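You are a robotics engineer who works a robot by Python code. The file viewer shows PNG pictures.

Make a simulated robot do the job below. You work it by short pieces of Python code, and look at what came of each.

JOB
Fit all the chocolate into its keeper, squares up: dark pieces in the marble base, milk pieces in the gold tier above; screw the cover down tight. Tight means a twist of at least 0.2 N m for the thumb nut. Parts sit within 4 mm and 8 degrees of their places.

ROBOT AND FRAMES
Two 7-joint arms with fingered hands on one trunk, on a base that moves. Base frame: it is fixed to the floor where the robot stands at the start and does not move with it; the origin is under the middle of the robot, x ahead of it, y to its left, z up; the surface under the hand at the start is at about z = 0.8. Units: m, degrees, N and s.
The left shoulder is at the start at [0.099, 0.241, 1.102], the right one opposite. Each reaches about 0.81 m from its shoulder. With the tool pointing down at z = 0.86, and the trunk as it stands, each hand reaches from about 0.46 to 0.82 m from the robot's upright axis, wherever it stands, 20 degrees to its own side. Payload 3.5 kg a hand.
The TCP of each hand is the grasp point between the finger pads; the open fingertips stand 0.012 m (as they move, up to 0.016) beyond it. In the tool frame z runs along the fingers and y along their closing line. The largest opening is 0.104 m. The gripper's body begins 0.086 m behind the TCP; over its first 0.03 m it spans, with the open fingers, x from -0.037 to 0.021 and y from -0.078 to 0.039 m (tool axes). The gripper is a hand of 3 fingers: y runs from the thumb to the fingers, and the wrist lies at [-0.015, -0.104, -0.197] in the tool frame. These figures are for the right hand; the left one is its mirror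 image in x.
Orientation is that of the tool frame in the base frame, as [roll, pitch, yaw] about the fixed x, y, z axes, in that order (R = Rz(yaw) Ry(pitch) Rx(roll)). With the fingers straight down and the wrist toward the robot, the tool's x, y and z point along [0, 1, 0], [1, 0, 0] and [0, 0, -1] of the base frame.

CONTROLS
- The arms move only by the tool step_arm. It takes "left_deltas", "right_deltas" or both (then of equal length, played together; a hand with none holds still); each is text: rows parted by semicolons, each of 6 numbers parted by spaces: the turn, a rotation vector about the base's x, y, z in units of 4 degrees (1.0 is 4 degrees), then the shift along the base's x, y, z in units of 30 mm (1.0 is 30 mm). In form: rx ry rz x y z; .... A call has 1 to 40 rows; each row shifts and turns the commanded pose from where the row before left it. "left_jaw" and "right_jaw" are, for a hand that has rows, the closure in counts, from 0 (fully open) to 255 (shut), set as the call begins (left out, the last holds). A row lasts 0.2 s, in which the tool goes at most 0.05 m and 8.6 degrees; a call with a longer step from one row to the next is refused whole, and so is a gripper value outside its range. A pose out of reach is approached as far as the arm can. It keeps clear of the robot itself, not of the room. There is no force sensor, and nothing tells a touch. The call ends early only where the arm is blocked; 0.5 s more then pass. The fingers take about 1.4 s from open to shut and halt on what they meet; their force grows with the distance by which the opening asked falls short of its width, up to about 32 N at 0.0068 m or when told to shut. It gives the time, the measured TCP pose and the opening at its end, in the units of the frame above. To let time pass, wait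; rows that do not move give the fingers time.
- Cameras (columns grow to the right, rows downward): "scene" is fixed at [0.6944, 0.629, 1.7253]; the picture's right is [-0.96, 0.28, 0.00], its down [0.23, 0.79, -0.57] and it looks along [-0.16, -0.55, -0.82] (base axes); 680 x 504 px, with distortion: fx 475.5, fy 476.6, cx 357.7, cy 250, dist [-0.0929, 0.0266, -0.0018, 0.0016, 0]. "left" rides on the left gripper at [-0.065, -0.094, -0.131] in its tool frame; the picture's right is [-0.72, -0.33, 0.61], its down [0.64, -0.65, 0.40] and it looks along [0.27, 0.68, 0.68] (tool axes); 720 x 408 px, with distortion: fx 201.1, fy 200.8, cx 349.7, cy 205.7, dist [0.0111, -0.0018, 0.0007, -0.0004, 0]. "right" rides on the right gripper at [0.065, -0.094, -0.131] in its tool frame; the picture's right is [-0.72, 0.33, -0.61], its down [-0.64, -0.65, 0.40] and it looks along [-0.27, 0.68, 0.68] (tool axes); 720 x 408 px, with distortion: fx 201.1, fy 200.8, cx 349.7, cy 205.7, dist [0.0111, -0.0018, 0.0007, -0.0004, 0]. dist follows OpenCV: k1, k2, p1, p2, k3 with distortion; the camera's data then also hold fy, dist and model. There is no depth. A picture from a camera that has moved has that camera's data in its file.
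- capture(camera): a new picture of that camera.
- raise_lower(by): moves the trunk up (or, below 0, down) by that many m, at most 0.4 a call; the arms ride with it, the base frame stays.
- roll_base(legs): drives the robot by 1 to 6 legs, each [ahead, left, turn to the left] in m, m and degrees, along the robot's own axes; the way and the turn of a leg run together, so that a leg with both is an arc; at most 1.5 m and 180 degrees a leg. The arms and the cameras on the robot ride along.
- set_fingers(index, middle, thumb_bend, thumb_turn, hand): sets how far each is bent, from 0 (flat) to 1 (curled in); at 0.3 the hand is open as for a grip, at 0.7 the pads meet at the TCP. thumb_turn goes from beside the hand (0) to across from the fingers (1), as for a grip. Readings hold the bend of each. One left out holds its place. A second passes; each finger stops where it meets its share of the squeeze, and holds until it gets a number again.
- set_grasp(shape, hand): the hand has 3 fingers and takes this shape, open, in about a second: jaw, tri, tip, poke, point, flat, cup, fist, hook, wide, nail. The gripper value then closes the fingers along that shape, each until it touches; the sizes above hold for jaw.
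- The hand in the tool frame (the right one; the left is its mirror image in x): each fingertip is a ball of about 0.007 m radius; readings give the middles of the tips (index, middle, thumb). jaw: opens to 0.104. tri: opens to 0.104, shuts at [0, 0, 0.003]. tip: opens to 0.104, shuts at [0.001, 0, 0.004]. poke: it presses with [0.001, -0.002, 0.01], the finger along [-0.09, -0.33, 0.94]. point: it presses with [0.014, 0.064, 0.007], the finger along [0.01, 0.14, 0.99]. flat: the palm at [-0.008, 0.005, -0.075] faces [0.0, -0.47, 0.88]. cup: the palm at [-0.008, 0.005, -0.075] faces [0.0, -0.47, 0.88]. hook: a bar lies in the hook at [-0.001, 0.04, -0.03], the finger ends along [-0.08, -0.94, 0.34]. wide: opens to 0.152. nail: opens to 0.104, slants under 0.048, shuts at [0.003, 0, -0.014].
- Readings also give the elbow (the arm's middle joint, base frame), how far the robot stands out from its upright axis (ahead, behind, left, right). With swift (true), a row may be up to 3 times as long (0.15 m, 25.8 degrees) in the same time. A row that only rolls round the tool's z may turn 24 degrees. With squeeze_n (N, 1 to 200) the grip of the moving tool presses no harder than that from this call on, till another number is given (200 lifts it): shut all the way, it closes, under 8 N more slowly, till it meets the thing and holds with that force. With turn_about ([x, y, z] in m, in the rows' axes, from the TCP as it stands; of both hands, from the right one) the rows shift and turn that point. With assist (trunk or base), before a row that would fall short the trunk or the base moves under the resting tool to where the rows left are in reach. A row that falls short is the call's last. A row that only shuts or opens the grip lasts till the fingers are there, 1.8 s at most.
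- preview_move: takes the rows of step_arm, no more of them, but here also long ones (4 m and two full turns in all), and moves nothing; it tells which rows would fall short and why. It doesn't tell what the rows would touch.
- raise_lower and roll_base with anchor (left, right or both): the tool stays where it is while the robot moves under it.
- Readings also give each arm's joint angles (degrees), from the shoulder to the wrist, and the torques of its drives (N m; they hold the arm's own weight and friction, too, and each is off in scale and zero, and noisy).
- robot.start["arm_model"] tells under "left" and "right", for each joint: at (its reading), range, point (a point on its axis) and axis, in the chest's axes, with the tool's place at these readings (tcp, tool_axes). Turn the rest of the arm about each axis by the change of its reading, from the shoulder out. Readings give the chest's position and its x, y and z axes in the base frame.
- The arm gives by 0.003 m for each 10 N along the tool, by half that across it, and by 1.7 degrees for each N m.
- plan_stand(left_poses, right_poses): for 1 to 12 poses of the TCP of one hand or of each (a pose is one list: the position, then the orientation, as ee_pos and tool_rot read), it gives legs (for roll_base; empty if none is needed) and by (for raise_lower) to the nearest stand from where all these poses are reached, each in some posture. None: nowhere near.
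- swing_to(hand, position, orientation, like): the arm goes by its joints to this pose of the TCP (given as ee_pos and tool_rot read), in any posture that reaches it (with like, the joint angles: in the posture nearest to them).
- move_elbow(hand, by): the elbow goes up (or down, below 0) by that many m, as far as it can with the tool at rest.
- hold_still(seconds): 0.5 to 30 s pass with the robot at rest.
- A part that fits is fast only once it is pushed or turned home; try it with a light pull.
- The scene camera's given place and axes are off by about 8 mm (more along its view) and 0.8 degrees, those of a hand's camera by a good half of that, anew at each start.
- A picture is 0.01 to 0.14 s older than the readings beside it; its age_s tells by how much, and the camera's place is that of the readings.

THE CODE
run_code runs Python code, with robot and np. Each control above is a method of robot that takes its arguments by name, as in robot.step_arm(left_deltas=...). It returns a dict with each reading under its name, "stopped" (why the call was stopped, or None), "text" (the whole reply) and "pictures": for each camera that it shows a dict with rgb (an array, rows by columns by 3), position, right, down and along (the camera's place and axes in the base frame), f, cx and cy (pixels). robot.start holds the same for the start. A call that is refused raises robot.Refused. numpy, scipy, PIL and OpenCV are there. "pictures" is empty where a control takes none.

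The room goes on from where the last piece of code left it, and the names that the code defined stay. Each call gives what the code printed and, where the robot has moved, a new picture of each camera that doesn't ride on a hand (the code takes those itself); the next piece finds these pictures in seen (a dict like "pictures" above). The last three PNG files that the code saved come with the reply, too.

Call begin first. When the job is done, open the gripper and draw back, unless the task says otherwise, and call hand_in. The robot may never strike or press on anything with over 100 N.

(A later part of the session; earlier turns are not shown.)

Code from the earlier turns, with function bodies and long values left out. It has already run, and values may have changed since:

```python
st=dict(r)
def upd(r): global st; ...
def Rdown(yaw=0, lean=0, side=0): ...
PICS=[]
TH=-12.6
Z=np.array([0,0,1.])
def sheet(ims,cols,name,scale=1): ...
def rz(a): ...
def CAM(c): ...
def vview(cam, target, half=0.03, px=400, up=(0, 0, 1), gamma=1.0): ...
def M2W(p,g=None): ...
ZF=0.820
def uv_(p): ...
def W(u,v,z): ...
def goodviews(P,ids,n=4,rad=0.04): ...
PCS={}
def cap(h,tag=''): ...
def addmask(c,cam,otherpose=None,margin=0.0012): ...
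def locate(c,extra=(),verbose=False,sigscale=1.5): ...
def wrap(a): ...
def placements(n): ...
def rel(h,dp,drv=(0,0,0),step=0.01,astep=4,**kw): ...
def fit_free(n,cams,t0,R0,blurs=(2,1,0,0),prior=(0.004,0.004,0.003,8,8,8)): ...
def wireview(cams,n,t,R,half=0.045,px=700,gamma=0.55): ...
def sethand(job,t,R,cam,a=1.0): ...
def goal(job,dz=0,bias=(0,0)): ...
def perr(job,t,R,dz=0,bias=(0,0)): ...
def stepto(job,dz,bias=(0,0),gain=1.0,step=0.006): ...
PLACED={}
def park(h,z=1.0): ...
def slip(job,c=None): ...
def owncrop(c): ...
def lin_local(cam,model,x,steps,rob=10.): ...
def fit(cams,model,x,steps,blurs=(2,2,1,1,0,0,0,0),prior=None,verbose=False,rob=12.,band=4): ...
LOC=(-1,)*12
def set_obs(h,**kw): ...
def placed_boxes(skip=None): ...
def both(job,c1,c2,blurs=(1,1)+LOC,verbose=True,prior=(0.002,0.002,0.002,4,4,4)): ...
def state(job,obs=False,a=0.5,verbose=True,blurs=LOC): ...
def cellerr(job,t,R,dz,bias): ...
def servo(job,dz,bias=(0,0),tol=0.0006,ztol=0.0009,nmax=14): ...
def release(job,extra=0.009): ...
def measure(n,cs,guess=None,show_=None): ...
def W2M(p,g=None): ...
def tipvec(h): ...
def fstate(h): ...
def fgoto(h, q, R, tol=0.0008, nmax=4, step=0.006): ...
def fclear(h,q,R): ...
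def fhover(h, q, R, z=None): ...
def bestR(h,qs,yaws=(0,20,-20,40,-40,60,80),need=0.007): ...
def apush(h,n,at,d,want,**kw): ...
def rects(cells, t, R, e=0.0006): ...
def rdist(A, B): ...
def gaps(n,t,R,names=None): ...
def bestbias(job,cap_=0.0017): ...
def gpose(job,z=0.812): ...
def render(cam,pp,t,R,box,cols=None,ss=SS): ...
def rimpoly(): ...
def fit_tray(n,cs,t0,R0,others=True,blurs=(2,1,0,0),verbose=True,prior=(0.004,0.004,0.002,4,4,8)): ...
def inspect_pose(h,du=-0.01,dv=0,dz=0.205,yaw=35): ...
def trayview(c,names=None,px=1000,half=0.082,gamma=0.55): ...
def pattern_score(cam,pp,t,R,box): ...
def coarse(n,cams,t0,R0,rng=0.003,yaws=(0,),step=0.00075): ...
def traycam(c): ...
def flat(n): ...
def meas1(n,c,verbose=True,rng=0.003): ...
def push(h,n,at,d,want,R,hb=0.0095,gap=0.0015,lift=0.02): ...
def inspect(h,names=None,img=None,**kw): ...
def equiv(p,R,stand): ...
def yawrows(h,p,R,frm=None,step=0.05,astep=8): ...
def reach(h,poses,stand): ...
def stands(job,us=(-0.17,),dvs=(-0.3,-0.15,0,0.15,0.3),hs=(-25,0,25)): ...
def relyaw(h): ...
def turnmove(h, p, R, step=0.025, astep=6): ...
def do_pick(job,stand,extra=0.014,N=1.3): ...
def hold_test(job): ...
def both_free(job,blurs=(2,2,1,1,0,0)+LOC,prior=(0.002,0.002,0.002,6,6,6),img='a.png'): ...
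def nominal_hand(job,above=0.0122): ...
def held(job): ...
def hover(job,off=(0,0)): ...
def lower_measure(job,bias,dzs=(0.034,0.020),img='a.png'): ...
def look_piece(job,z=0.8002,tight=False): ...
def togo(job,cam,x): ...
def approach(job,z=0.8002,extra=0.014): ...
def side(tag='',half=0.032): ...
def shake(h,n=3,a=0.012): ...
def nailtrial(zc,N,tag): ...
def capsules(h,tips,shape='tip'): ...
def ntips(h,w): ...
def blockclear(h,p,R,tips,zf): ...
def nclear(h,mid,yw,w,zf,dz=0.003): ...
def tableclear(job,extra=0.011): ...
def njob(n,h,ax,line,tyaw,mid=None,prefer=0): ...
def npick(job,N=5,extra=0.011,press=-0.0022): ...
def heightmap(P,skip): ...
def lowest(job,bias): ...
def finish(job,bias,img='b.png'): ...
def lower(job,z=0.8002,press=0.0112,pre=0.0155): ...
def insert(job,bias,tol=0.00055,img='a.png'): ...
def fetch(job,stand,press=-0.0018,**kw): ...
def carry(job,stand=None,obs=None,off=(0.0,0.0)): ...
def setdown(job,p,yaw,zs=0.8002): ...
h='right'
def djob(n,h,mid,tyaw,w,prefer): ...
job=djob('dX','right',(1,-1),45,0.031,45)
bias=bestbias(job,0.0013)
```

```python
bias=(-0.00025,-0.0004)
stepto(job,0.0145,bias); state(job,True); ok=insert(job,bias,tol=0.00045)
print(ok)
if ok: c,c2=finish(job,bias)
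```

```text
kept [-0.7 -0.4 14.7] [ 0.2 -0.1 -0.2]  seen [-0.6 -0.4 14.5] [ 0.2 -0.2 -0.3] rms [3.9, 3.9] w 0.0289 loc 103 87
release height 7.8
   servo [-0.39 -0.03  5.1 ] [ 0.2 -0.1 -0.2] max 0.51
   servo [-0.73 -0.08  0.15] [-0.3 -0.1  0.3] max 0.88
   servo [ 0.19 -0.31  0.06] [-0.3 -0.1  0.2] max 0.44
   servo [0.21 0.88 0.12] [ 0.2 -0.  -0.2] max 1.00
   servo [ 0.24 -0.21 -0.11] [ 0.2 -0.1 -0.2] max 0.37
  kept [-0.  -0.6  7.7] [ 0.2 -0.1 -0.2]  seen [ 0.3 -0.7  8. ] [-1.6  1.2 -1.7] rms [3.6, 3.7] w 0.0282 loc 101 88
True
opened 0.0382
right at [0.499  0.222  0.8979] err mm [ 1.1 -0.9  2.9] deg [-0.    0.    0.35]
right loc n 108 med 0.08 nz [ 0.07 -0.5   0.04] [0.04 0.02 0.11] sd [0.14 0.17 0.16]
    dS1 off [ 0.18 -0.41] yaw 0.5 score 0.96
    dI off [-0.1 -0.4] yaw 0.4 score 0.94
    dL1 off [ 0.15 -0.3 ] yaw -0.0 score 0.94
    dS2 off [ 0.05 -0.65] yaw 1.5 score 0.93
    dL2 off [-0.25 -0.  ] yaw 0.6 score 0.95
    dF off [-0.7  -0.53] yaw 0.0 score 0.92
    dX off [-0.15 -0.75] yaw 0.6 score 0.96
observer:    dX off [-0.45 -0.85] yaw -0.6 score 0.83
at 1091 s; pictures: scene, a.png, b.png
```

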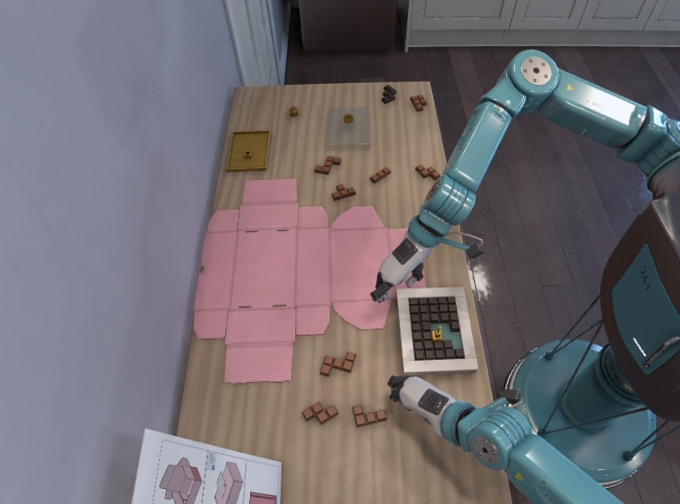

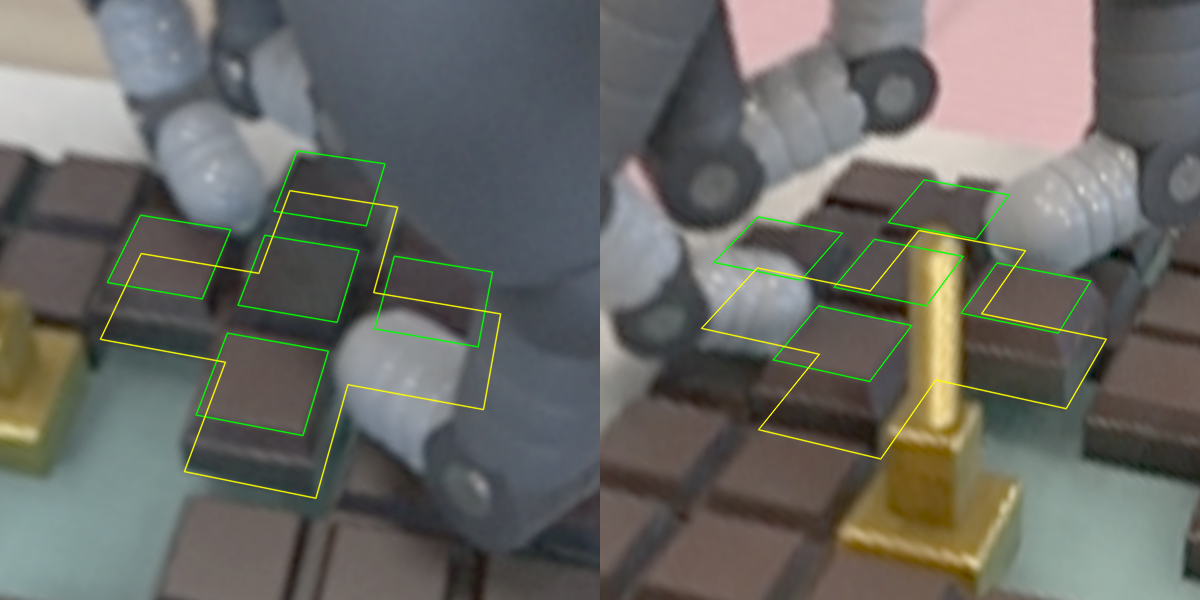

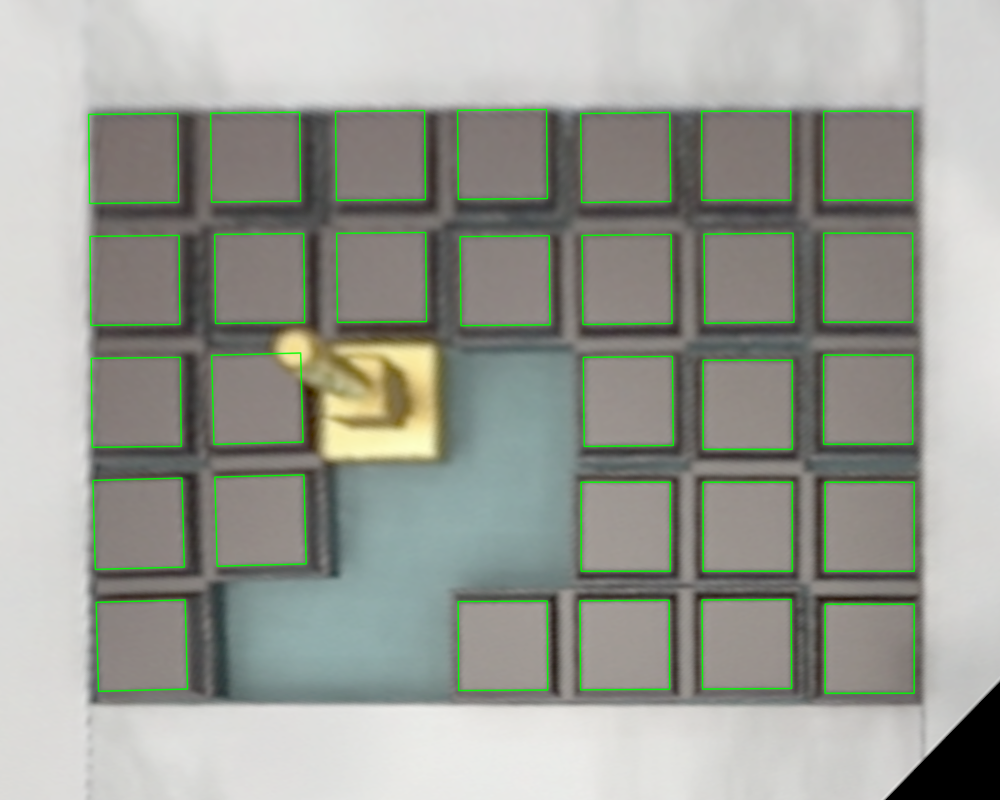

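```python
h='right'; upd(robot.set_grasp(shape='poke',hand=h))
apush(h,'dS2',(-2,2.5),(0,1),0.0003)
c=inspect(h,img='b.png')
for hh,ax,line,ty in [('right','j',-2,90),('left','j',-2,-90),('right','j',-1,90),('right','j',-1,-90),('left','j',-1,90),('left','j',-1,-90),('right','i',0,0),('left','i',0,0)]:
    print(ax,line,ty,end=' '); j=njob('dW',hh,ax,line,ty)
```

```text
right at [0.396  0.336  0.8913] err mm [-1.8  2.2 -1.7] deg [ 0.2   0.02 -0.35]
  push dS2 travel 1.5 finger short by 0.26 z 10.2 rod 10
right at [0.5008 0.2233 0.896 ] err mm [2.9 0.4 1. ] deg [-0.07 -0.12 -0.05]
right loc n 112 med 0.07 nz [ 0.15 -0.24 -0.6 ] [0.04 0.02 0.05] sd [0.14 0.16 0.15]
    dS1 off [ 0.18 -0.41] yaw 0.5 score 0.96
    dI off [-0.2 -0.5] yaw 0.4 score 0.94
    dL1 off [ 0.15 -0.3 ] yaw -0.0 score 0.94
    dS2 off [-0.15  0.27] yaw -0.3 score 0.93
    dL2 off [-0.25 -0.1 ] yaw 0.6 score 0.95
    dF off [-0.7  -0.53] yaw 0.0 score 0.92
    dX off [-0.15 -0.85] yaw 0.6 score 0.96
j -2 90 dW right pickyaw 32 at [ 0.381 -0.386] near {} rod 15
j -2 -90 dW left pickyaw -148 at [ 0.381 -0.386] near {} rod 11
j -1 90 dW right pickyaw 32 at [ 0.371 -0.407] near {} rod -0
j -1 -90 dW right pickyaw -148 at [ 0.371 -0.407] near {} rod 9
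j -1 90 dW left pickyaw 32 at [ 0.371 -0.407] near {} rod 9
j -1 -90 dW left pickyaw -148 at [ 0.371 -0.407] near {} rod 3
i 0 0 dW right pickyaw -58 at [ 0.373 -0.422] near {} rod 2
i 0 0 dW left pickyaw -58 at [ 0.373 -0.422] near {} rod -8
at 1103 s; pictures: scene, b.png
```

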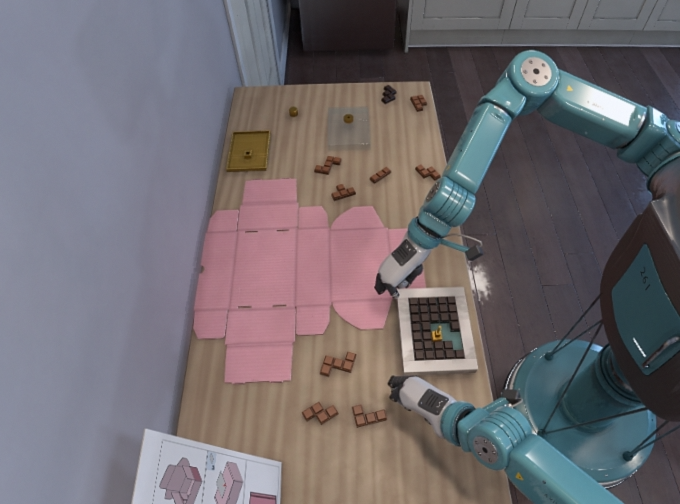

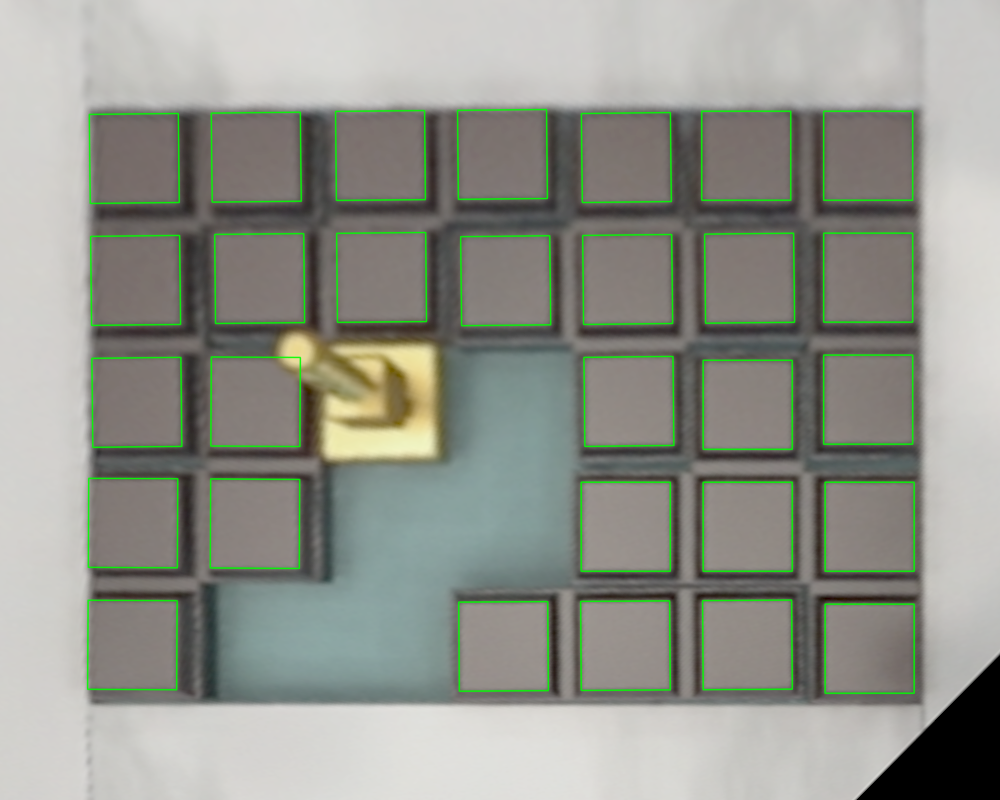

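```python
job=njob('dW','right','j',-2,90)
fetch(job,(-0.18,-0.26,0))
```

```text
dW right pickyaw 32 at [ 0.381 -0.386] near {} rod 15
right at [0.4978 0.2237 0.9404] err mm [-3.   0.6  0.4] deg [0. 0. 0.]
base [-0.1837 -0.2643] -12.9
piece [  0.2959  -0.4538   0.8007 199.8661] spread [0.8 0.6 0.1 0.2] rms 3.2
down: above -2.2 xy [1.3 0.2] w 49.4 tries 3
widths 33.9 33.5 33.5 (piece 38.8)
at 1133 s; pictures: scene, hold.png
```

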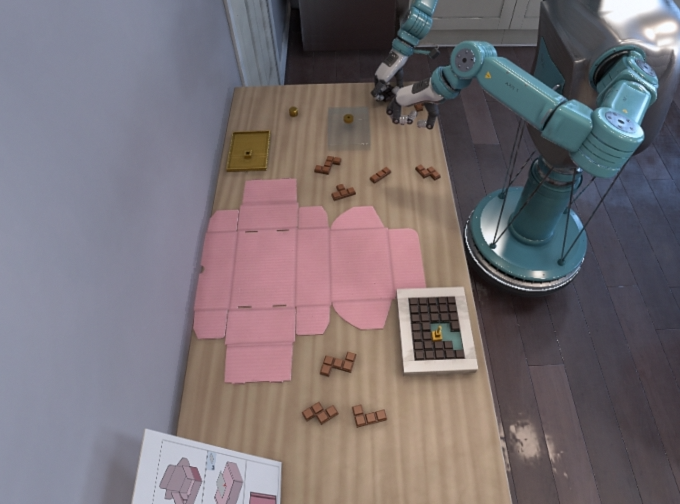

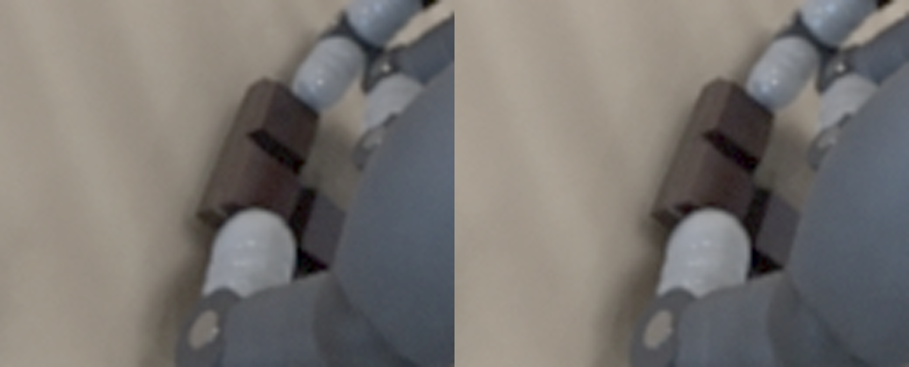

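```python
c0=cap('right'); rel('right',[0,0,0.012],step=0.004); shake('right',2,0.008); upd(robot.hold_still(seconds=3)); c1=cap('right')
for c in (c0,c1):
    cam=addmask(c,CAM(c)); t0=cam['tcp']+cam['R']@job['th']; R0=cam['R']@job['Rh']
    t,R,x,sd,infos=fit_free('dW',[cam],t0,R0,(1,1)+LOC,(0.001,0.002,0.001,8,8,3)); print(np.round(x[:3]*1e3,1),np.round(x[3:],1),np.round(sd[3:],1),infos[0]['rms'])
print(st['right_width'])
sheet([owncrop(c0),owncrop(c1)],2,'hold.png',1.0)
```

```text
[-1.9 -2.3 -0.8] [3.1 2.  2.7] [0.4 0.4 0.2] 3.132247426087585
[-2.8  0.1 -0.1] [-6.  -1.  -3.9] [0.5 0.5 0.2] 3.655216670051285
0.0336
at 1139 s; pictures: scene, hold.png
```

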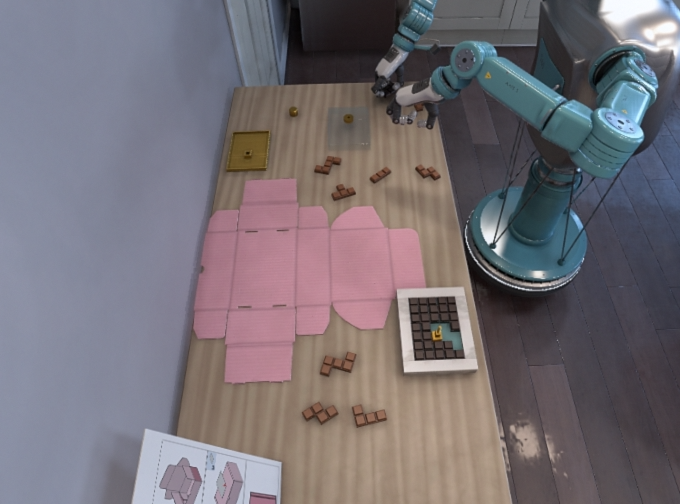

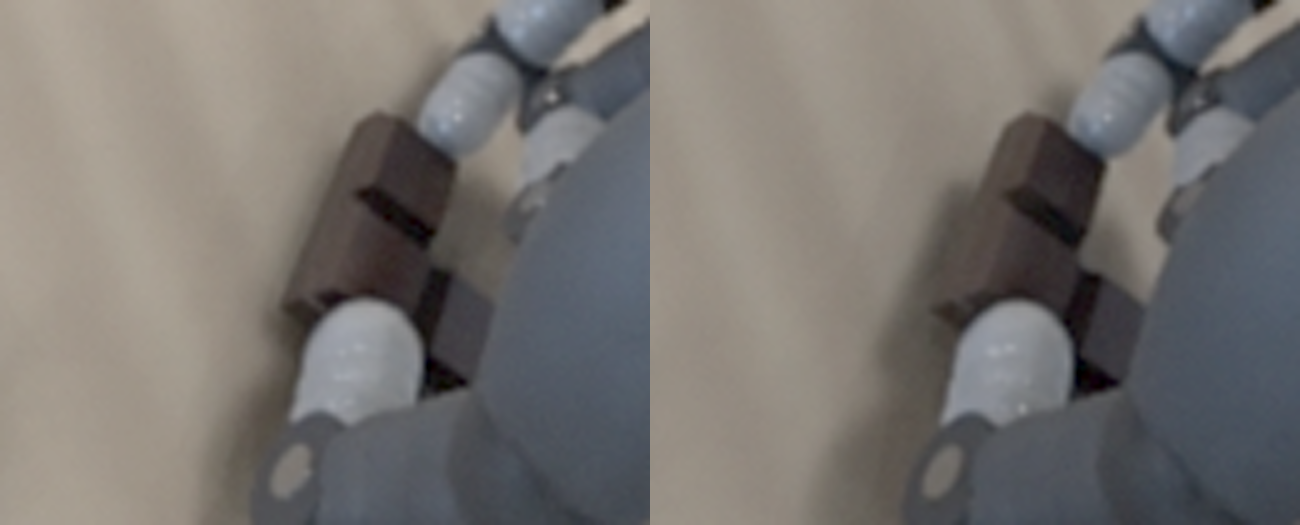

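```python
bias=bestbias(job,0.0015)
carry(job,obs=dict(du=-0.10,dv=0.16,dz=0.15,yaw=22,lean=12))
lower_measure(job,bias)
```

```text
bias [-0.2  0. ] {'wall': np.float64(0.8), 'post': np.float64(1.6), 'dS1': np.float64(1.7), 'dI': np.float64(1.3), 'dS2': np.float64(1.1), 'dF': np.float64(1.7), 'dX': np.float64(0.9)}
base [-0.1733  0.3843] -12.7
  kept [-0.7  2.1 33.3] [-0.4 -0.   0.4]  seen [ 1.3  0.1 32.8] [-0.8  2.1  4.2] rms [3.4, 3.9] w 0.0337 loc 58 76
  kept [-0.6 -2.1 19.4] [ 0.1 -0.1 -0.1]  seen [-0.4 -2.  19. ] [-0.7  0.2 -0.3] rms [3.0, 3.4] w 0.0337 loc 56 77
at 1154 s; pictures: scene, a.png
```

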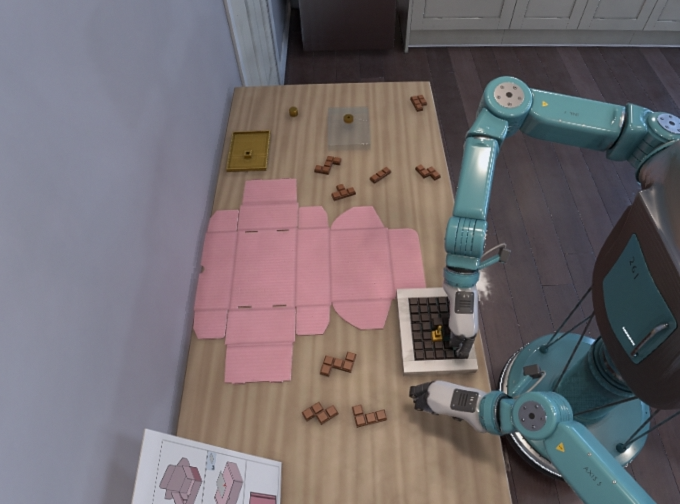

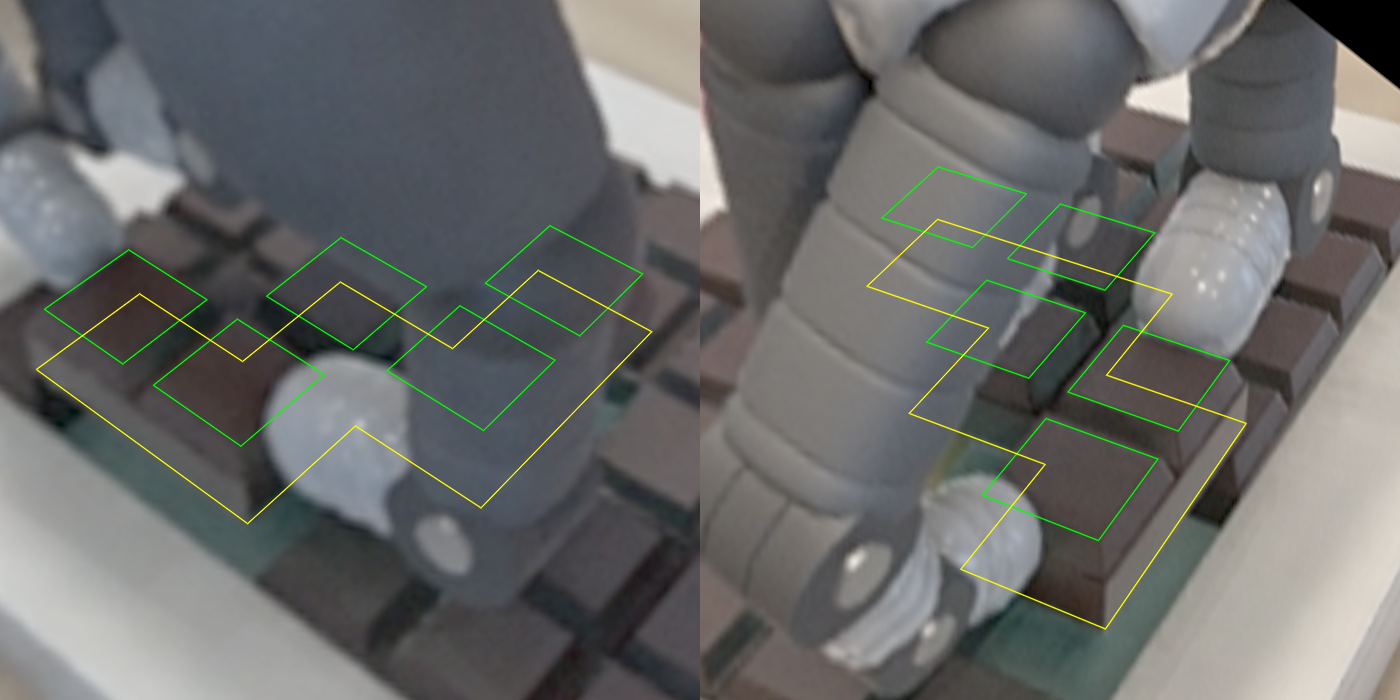

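```python
rel('left',[0,0,0.04],step=0.015)
set_obs('left',du=0.06,dv=0.15,dz=0.15,yaw=72,lean=12)
stepto(job,0.016,bias); state(job,True,a=0.5,blurs=(1,)+LOC)
sheet(wireview(job['cams'],job['n'],*job['seen']),2,'a.png')
```

```text
left at [0.5955 0.3053 0.9161] err mm [-3.2 -1.7 -1.3] deg [-0.19 -0.12  0.1 ]
  kept [-0.4  0.6 16.5] [ 0.2  0.1 -0.1]  seen [-1.4 -0.1 14.4] [-0.4  6.  -1.3] rms [2.6, 5.1] w 0.0337 loc 54 74
at 1160 s; pictures: scene, a.png
```

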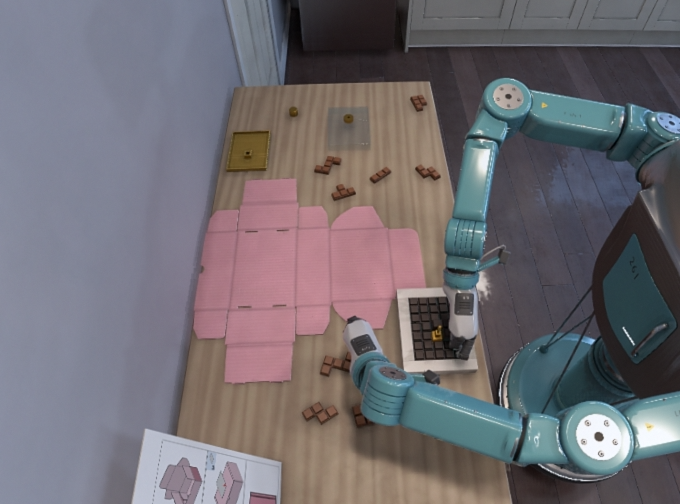

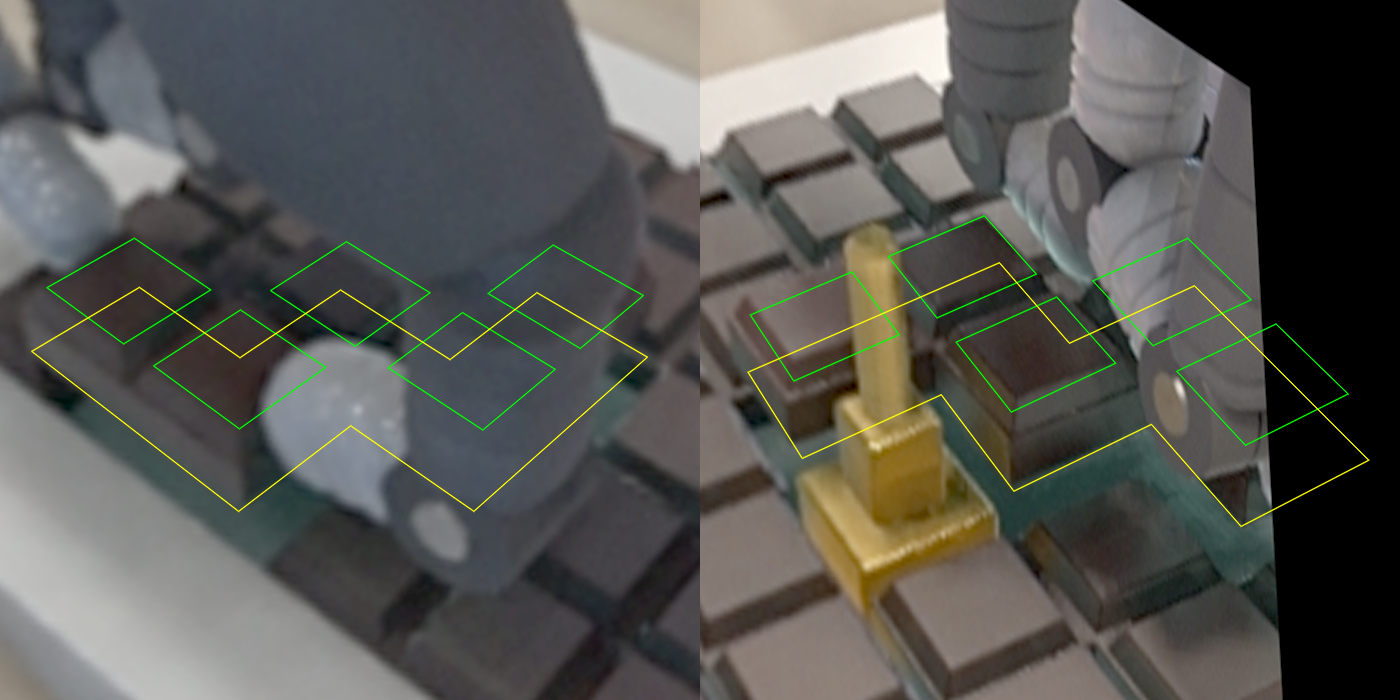

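```python
cams=job['cams']; cam=cams[0]; tb=cam['tcp']+cam['R']@job['th']; Rb=cam['R']@job['Rh']; ts,Rs=job['seen']
tk=2*tb-ts; Rk=Rb@Rs.T@Rb
ims=wireview(cams,'dW',tk,Rk,px=600)+wireview(cams,'dW',tb,Rb,px=600)
for (t0,R0) in((tk,Rk),(tb,Rb)):
    for bl in (LOC,(0,0)+LOC):
        t,R,x,sd,infos=fit_free('dW',cams,t0,R0,bl,(0.002,0.002,0.002,4,4,4)); e,a=perr(job,t,R); print(np.round(e*1e3,1),np.round(a,1),[round(i['rms'],2) for i in infos])
sheet(ims,2,'a.png')
```

```text
[-1.2  0.1 14.7] [-0.3  4.7 -1.2] [2.52, 5.1]
[-1.5 -0.2 14.3] [-0.6  6.6 -1.3] [2.62, 5.09]
[-1.7 -0.3 14.1] [-0.6  7.2 -1.4] [2.65, 5.1]
[-1.8 -0.5 13.9] [-0.5  7.7 -1.6] [2.67, 5.09]
at 1160 s; pictures: a.png
```

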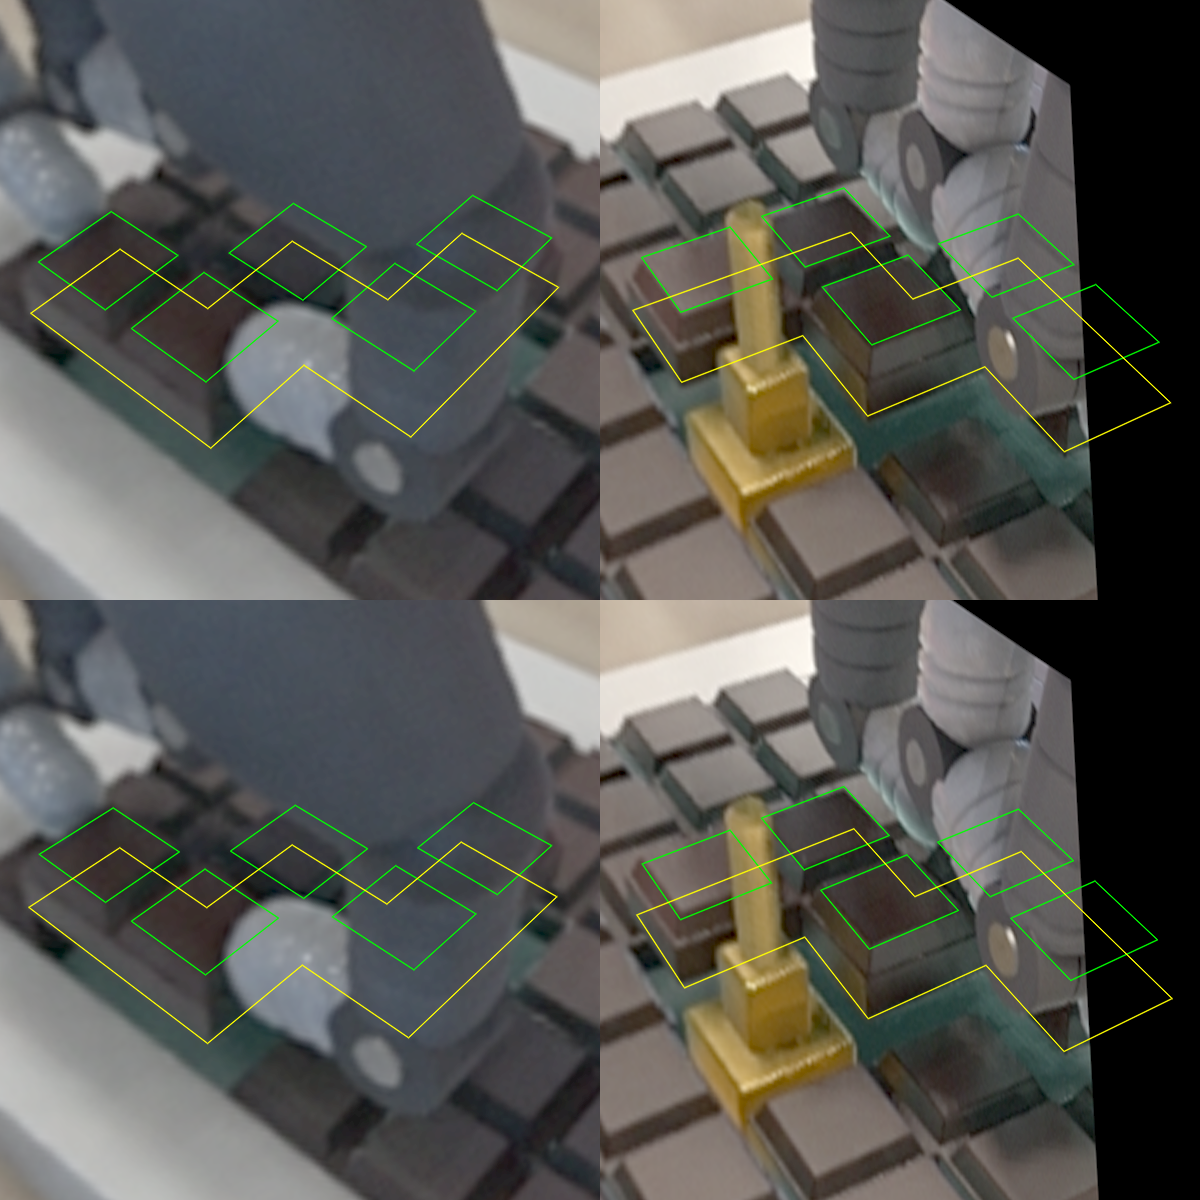

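```python
sethand(job,tk,Rk,cam,1.0)
bias=(-0.0002,-0.0001)
state(job); ok=insert(job,bias,tol=0.00045); print(ok)
t,R=state(job); cams=[job['cam'],job['cams'][1]]
sheet(wireview(cams,'dW',t,R,px=700),2,'a.png')
```

```text
release height 8.6
   servo [-0.19  0.68  6.32] [ 0.2  0.1 -0.1] max 0.74
   servo [0.51 0.5  0.29] [-0.3  0.1 -0.1] max 0.59
   servo [0.45 0.85 0.05] [0.1 0.1 0.2] max 0.99
   servo [-0.39  0.91  0.03] [0.3 0.  0.4] max 1.13
   servo [-0.27 -1.2  -0.12] [-0.4 -0.  -0.2] max 1.30
   servo [ 0.68 -0.57  0.91] [-0.2  0.2 -0.1] max 0.75
   servo [-0.11 -0.03 -0.47] [ 0.2 -0.5 -0.2] max 0.18
   servo [-0.13 -0.29 -0.15] [ 0.2  0.  -0.2] max 0.40
  kept [-0.3 -0.4  8.5] [ 0.2  0.  -0.2]  seen [-1.2  0.2  7. ] [-0.5 -0.7  0.2] rms [3.1, 4.6] w 0.0337 loc 46 75
True
at 1164 s; pictures: scene, a.png
```

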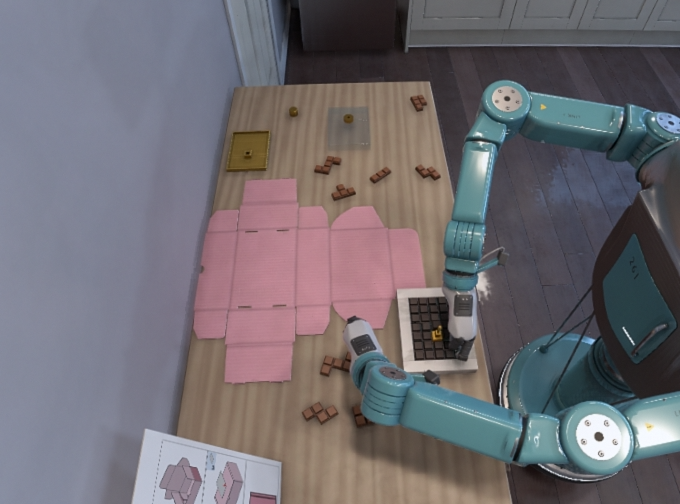

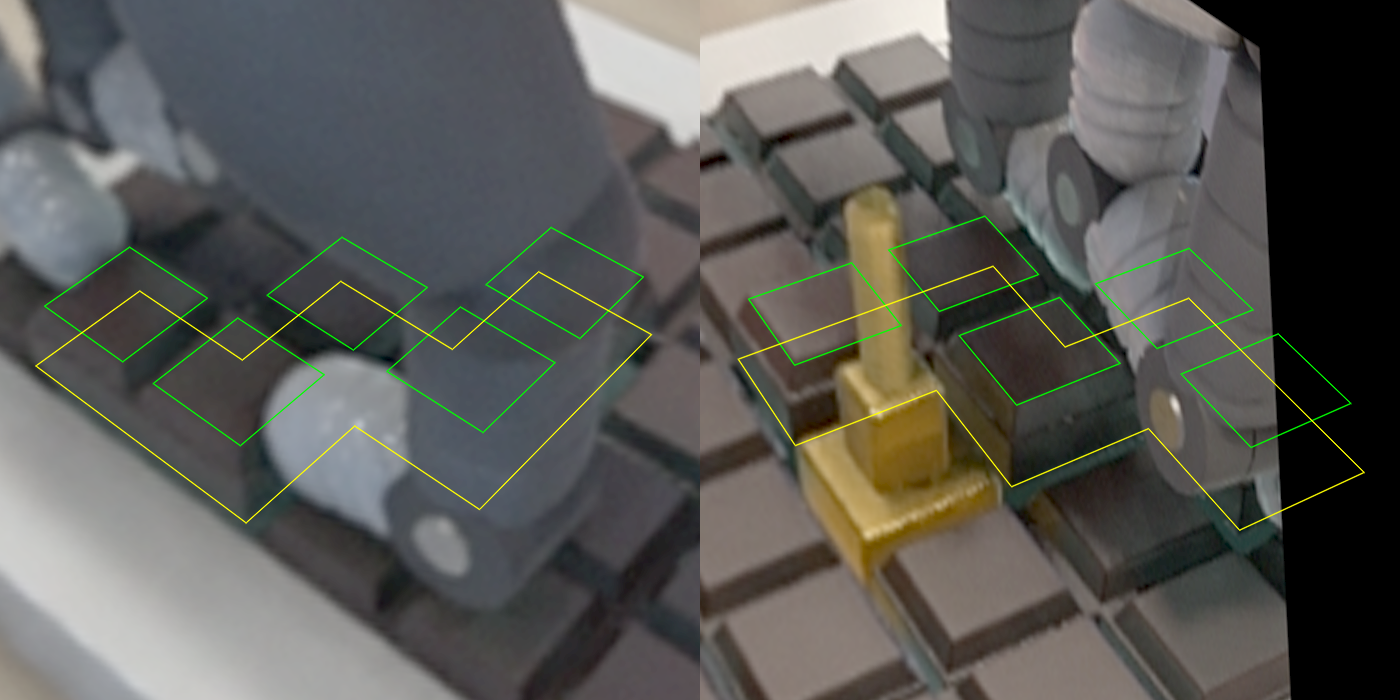

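```python
h='right'; release(job,0.007); rel(h,[0,0,0.008],step=0.004); rel(h,[0,0,0.052],step=0.01)
PLACED['dW']=goal(job,0,bias)
c2=cap('left'); print('observer'); meas1('dW',c2); PLACED['dW']=goal(job,0,bias)
rel('left',[0,0,0.04],step=0.015); set_obs('left',du=-0.05,dv=0.19,dz=0.145,yaw=42,lean=12)
c=inspect(h,img='b.png'); c3=cap('left'); keep=dict(PLACED); print('observer 2')
locate(c3,placed_boxes())
for n in keep: meas1(n,c3)
PLACED.update(keep)
sheet([vview(CAM(cc),M2W([0,0,0.828]),0.075,700,gamma=0.55)['rgb'] for cc in(c2,c3)],2,'a.png')
```

```text
opened 0.0431
observer
    dW off [0.55 0.45] yaw 0.3 score 0.82
left at [0.5441 0.4212 0.8604] err mm [-2.1 -1.9 -2. ] deg [ 0.09 -0.3   0.1 ]
right loc n 100 med 0.07 nz [ 0.49 -0.96  0.22] [0.03 0.   0.1 ] sd [0.14 0.16 0.16]
    dS1 off [ 0.18 -0.41] yaw 0.5 score 0.95
    dI off [-0.3 -0.5] yaw 0.7 score 0.95
    dL1 off [ 0.05 -0.3 ] yaw -0.0 score 0.94
    dS2 off [0.05 0.27] yaw 0.0 score 0.93
    dL2 off [-0.25 -0.  ] yaw 0.6 score 0.95
    dF off [-0.7  -0.53] yaw 0.0 score 0.92
    dX off [-0.05 -0.85] yaw 0.3 score 0.96
    dW off [ 0.45 -0.  ] yaw 0.6 score 0.92
observer 2
    dS1 off [-0.02 -0.21] yaw -0.1 score 0.93
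    dI off [-0.3 -0.3] yaw 0.7 score 0.87
    dL1 off [ 0.15 -0.3 ] yaw -0.0 score 0.42
    dS2 off [-0.05  0.72] yaw -0.3 score 0.84
    dL2 off [-0.35  0.35] yaw 0.3 score 0.91
    dF off [-0.7  -0.53] yaw 0.0 score 0.62
    dX off [-0.05 -0.95] yaw -0.6 score 0.87
    dW off [0.45 0.35] yaw 0.6 score 0.84
at 1174 s; pictures: scene, b.png, a.png
```

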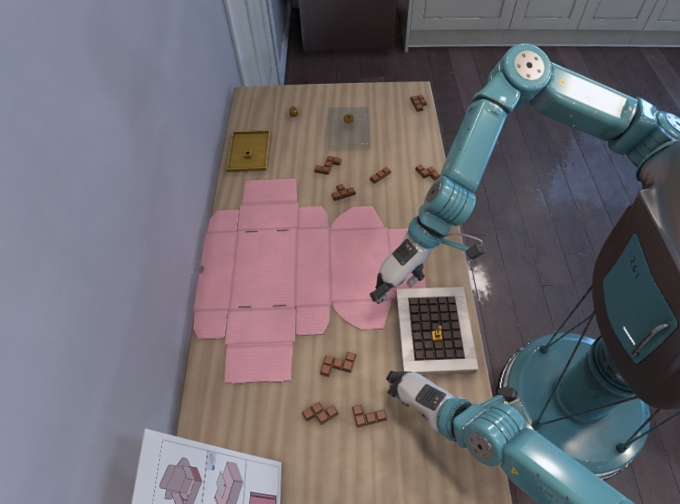

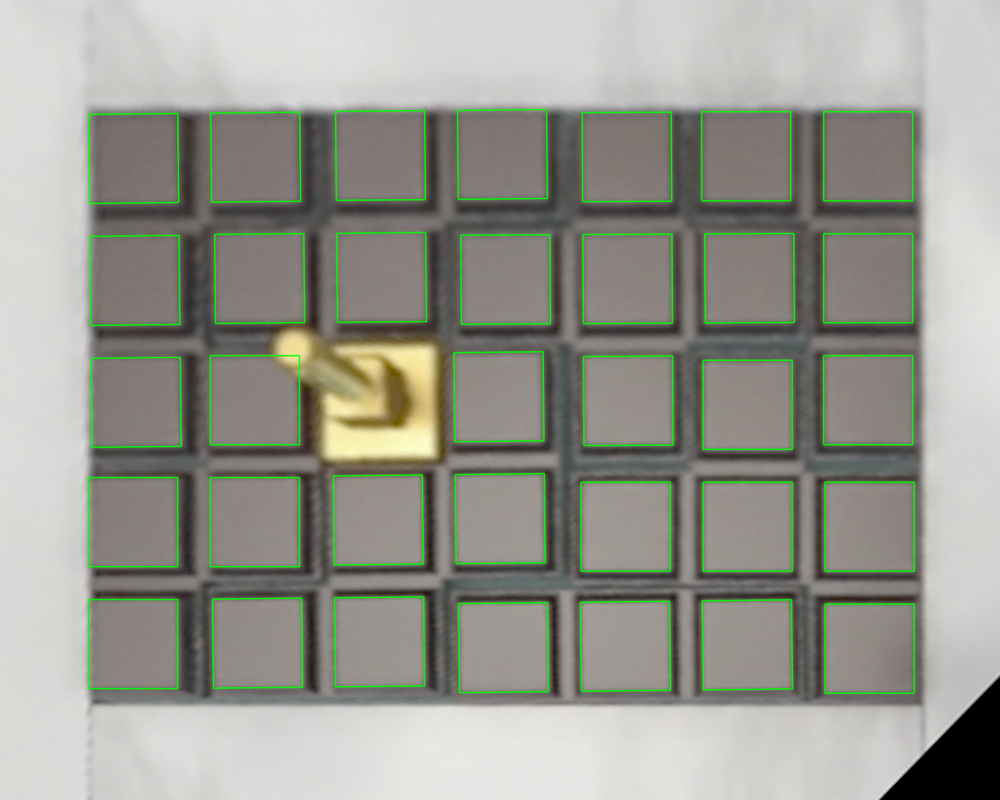

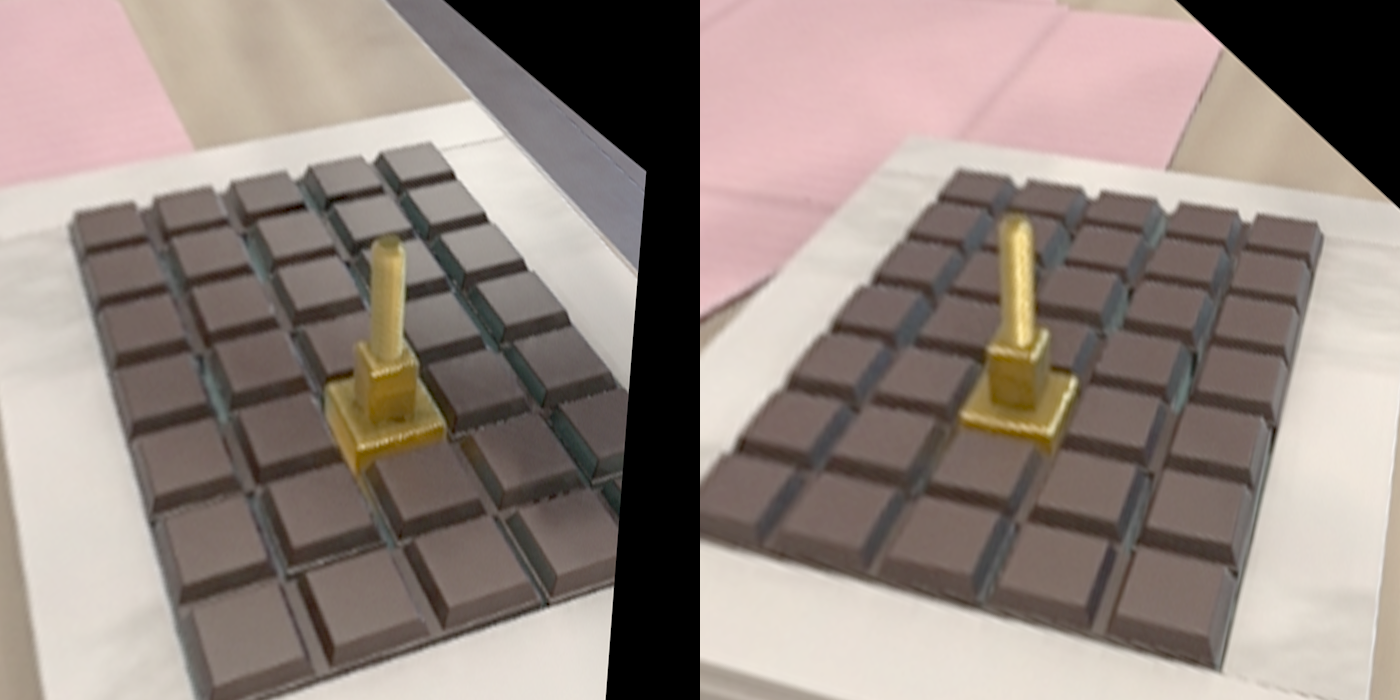

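```python
park('right'); park('left')
Pt=np.array([0.724,-0.36,0.805]); print(uv_(Pt))
gv=goodviews(Pt,range(len(PICS)),n=6,rad=0.07); print([(g if not isinstance(g,dict) else g['id']) for g in gv])
```

```text
left at [0.5151 0.5266 1.0043] err mm [1.5 1.4 4.3] deg [-0.22  0.    0.  ]
[ 0.7851 -0.1934]
[62, 61, 64, 63, 60, 139]
at 1181 s; pictures: scene
```

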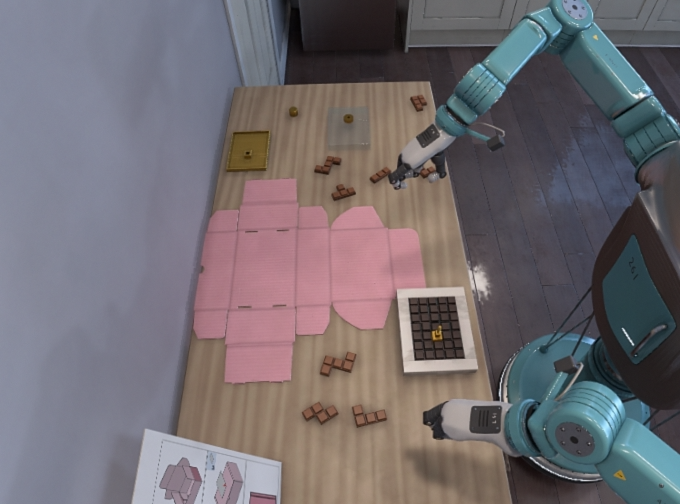

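```python
sheet([vview(CAM(PICS[i]),Pt,0.095,500,gamma=0.7)['rgb'] for i in gv],3,'a.png')
print([np.round(np.linalg.norm(CAM(PICS[i])['position']-Pt),2) for i in gv])
print(st['stands out'] if 'stands out' in st else [k for k in st])
ph=W(0.785,-0.175,0.80)
for h in('right','left'):
  for (u,v,hd) in[(-0.03,-0.05,0),(-0.03,-0.2,0),(-0.03,-0.35,0),(-0.02,-0.1,15),(-0.02,-0.3,-15),(0.2,-0.72,45),(0.5,-0.78,90),(0.4,-0.76,70)]:
    print(h,(u,v,hd),[(y,'ok' if reach(h,[(ph+0.1*Z,Rdown(TH+y)),(ph,Rdown(TH+y))],(u,v,hd))[0] else '-') for y in(0,90,-90)])
```

```text
[np.float64(0.24), np.float64(0.37), np.float64(0.31), np.float64(0.28), np.float64(0.32), np.float64(0.29)]
[0.625, 0.24, 0.548, 0.549]
right (-0.03, -0.05, 0) [(0, '-'), (90, '-'), (-90, '-')]
right (-0.03, -0.2, 0) [(0, '-'), (90, '-'), (-90, '-')]
right (-0.03, -0.35, 0) [(0, '-'), (90, '-'), (-90, '-')]
right (-0.02, -0.1, 15) [(0, 'ok'), (90, '-'), (-90, '-')]
right (-0.02, -0.3, -15) [(0, '-'), (90, '-'), (-90, '-')]
right (0.2, -0.72, 45) [(0, '-'), (90, '-'), (-90, '-')]
right (0.5, -0.78, 90) [(0, 'ok'), (90, 'ok'), (-90, '-')]
right (0.4, -0.76, 70) [(0, 'ok'), (90, 'ok'), (-90, '-')]
left (-0.03, -0.05, 0) [(0, '-'), (90, '-'), (-90, '-')]
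left (-0.03, -0.2, 0) [(0, '-'), (90, '-'), (-90, '-')]
left (-0.03, -0.35, 0) [(0, '-'), (90, '-'), (-90, '-')]
left (-0.02, -0.1, 15) [(0, '-'), (90, '-'), (-90, '-')]
left (-0.02, -0.3, -15) [(0, 'ok'), (90, '-'), (-90, '-')]
left (0.2, -0.72, 45) [(0, '-'), (90, '-'), (-90, '-')]
left (0.5, -0.78, 90) [(0, '-'), (90, '-'), (-90, '-')]
left (0.4, -0.76, 70) [(0, '-'), (90, '-'), (-90, '-')]
at 1181 s; pictures: scene, a.png
```

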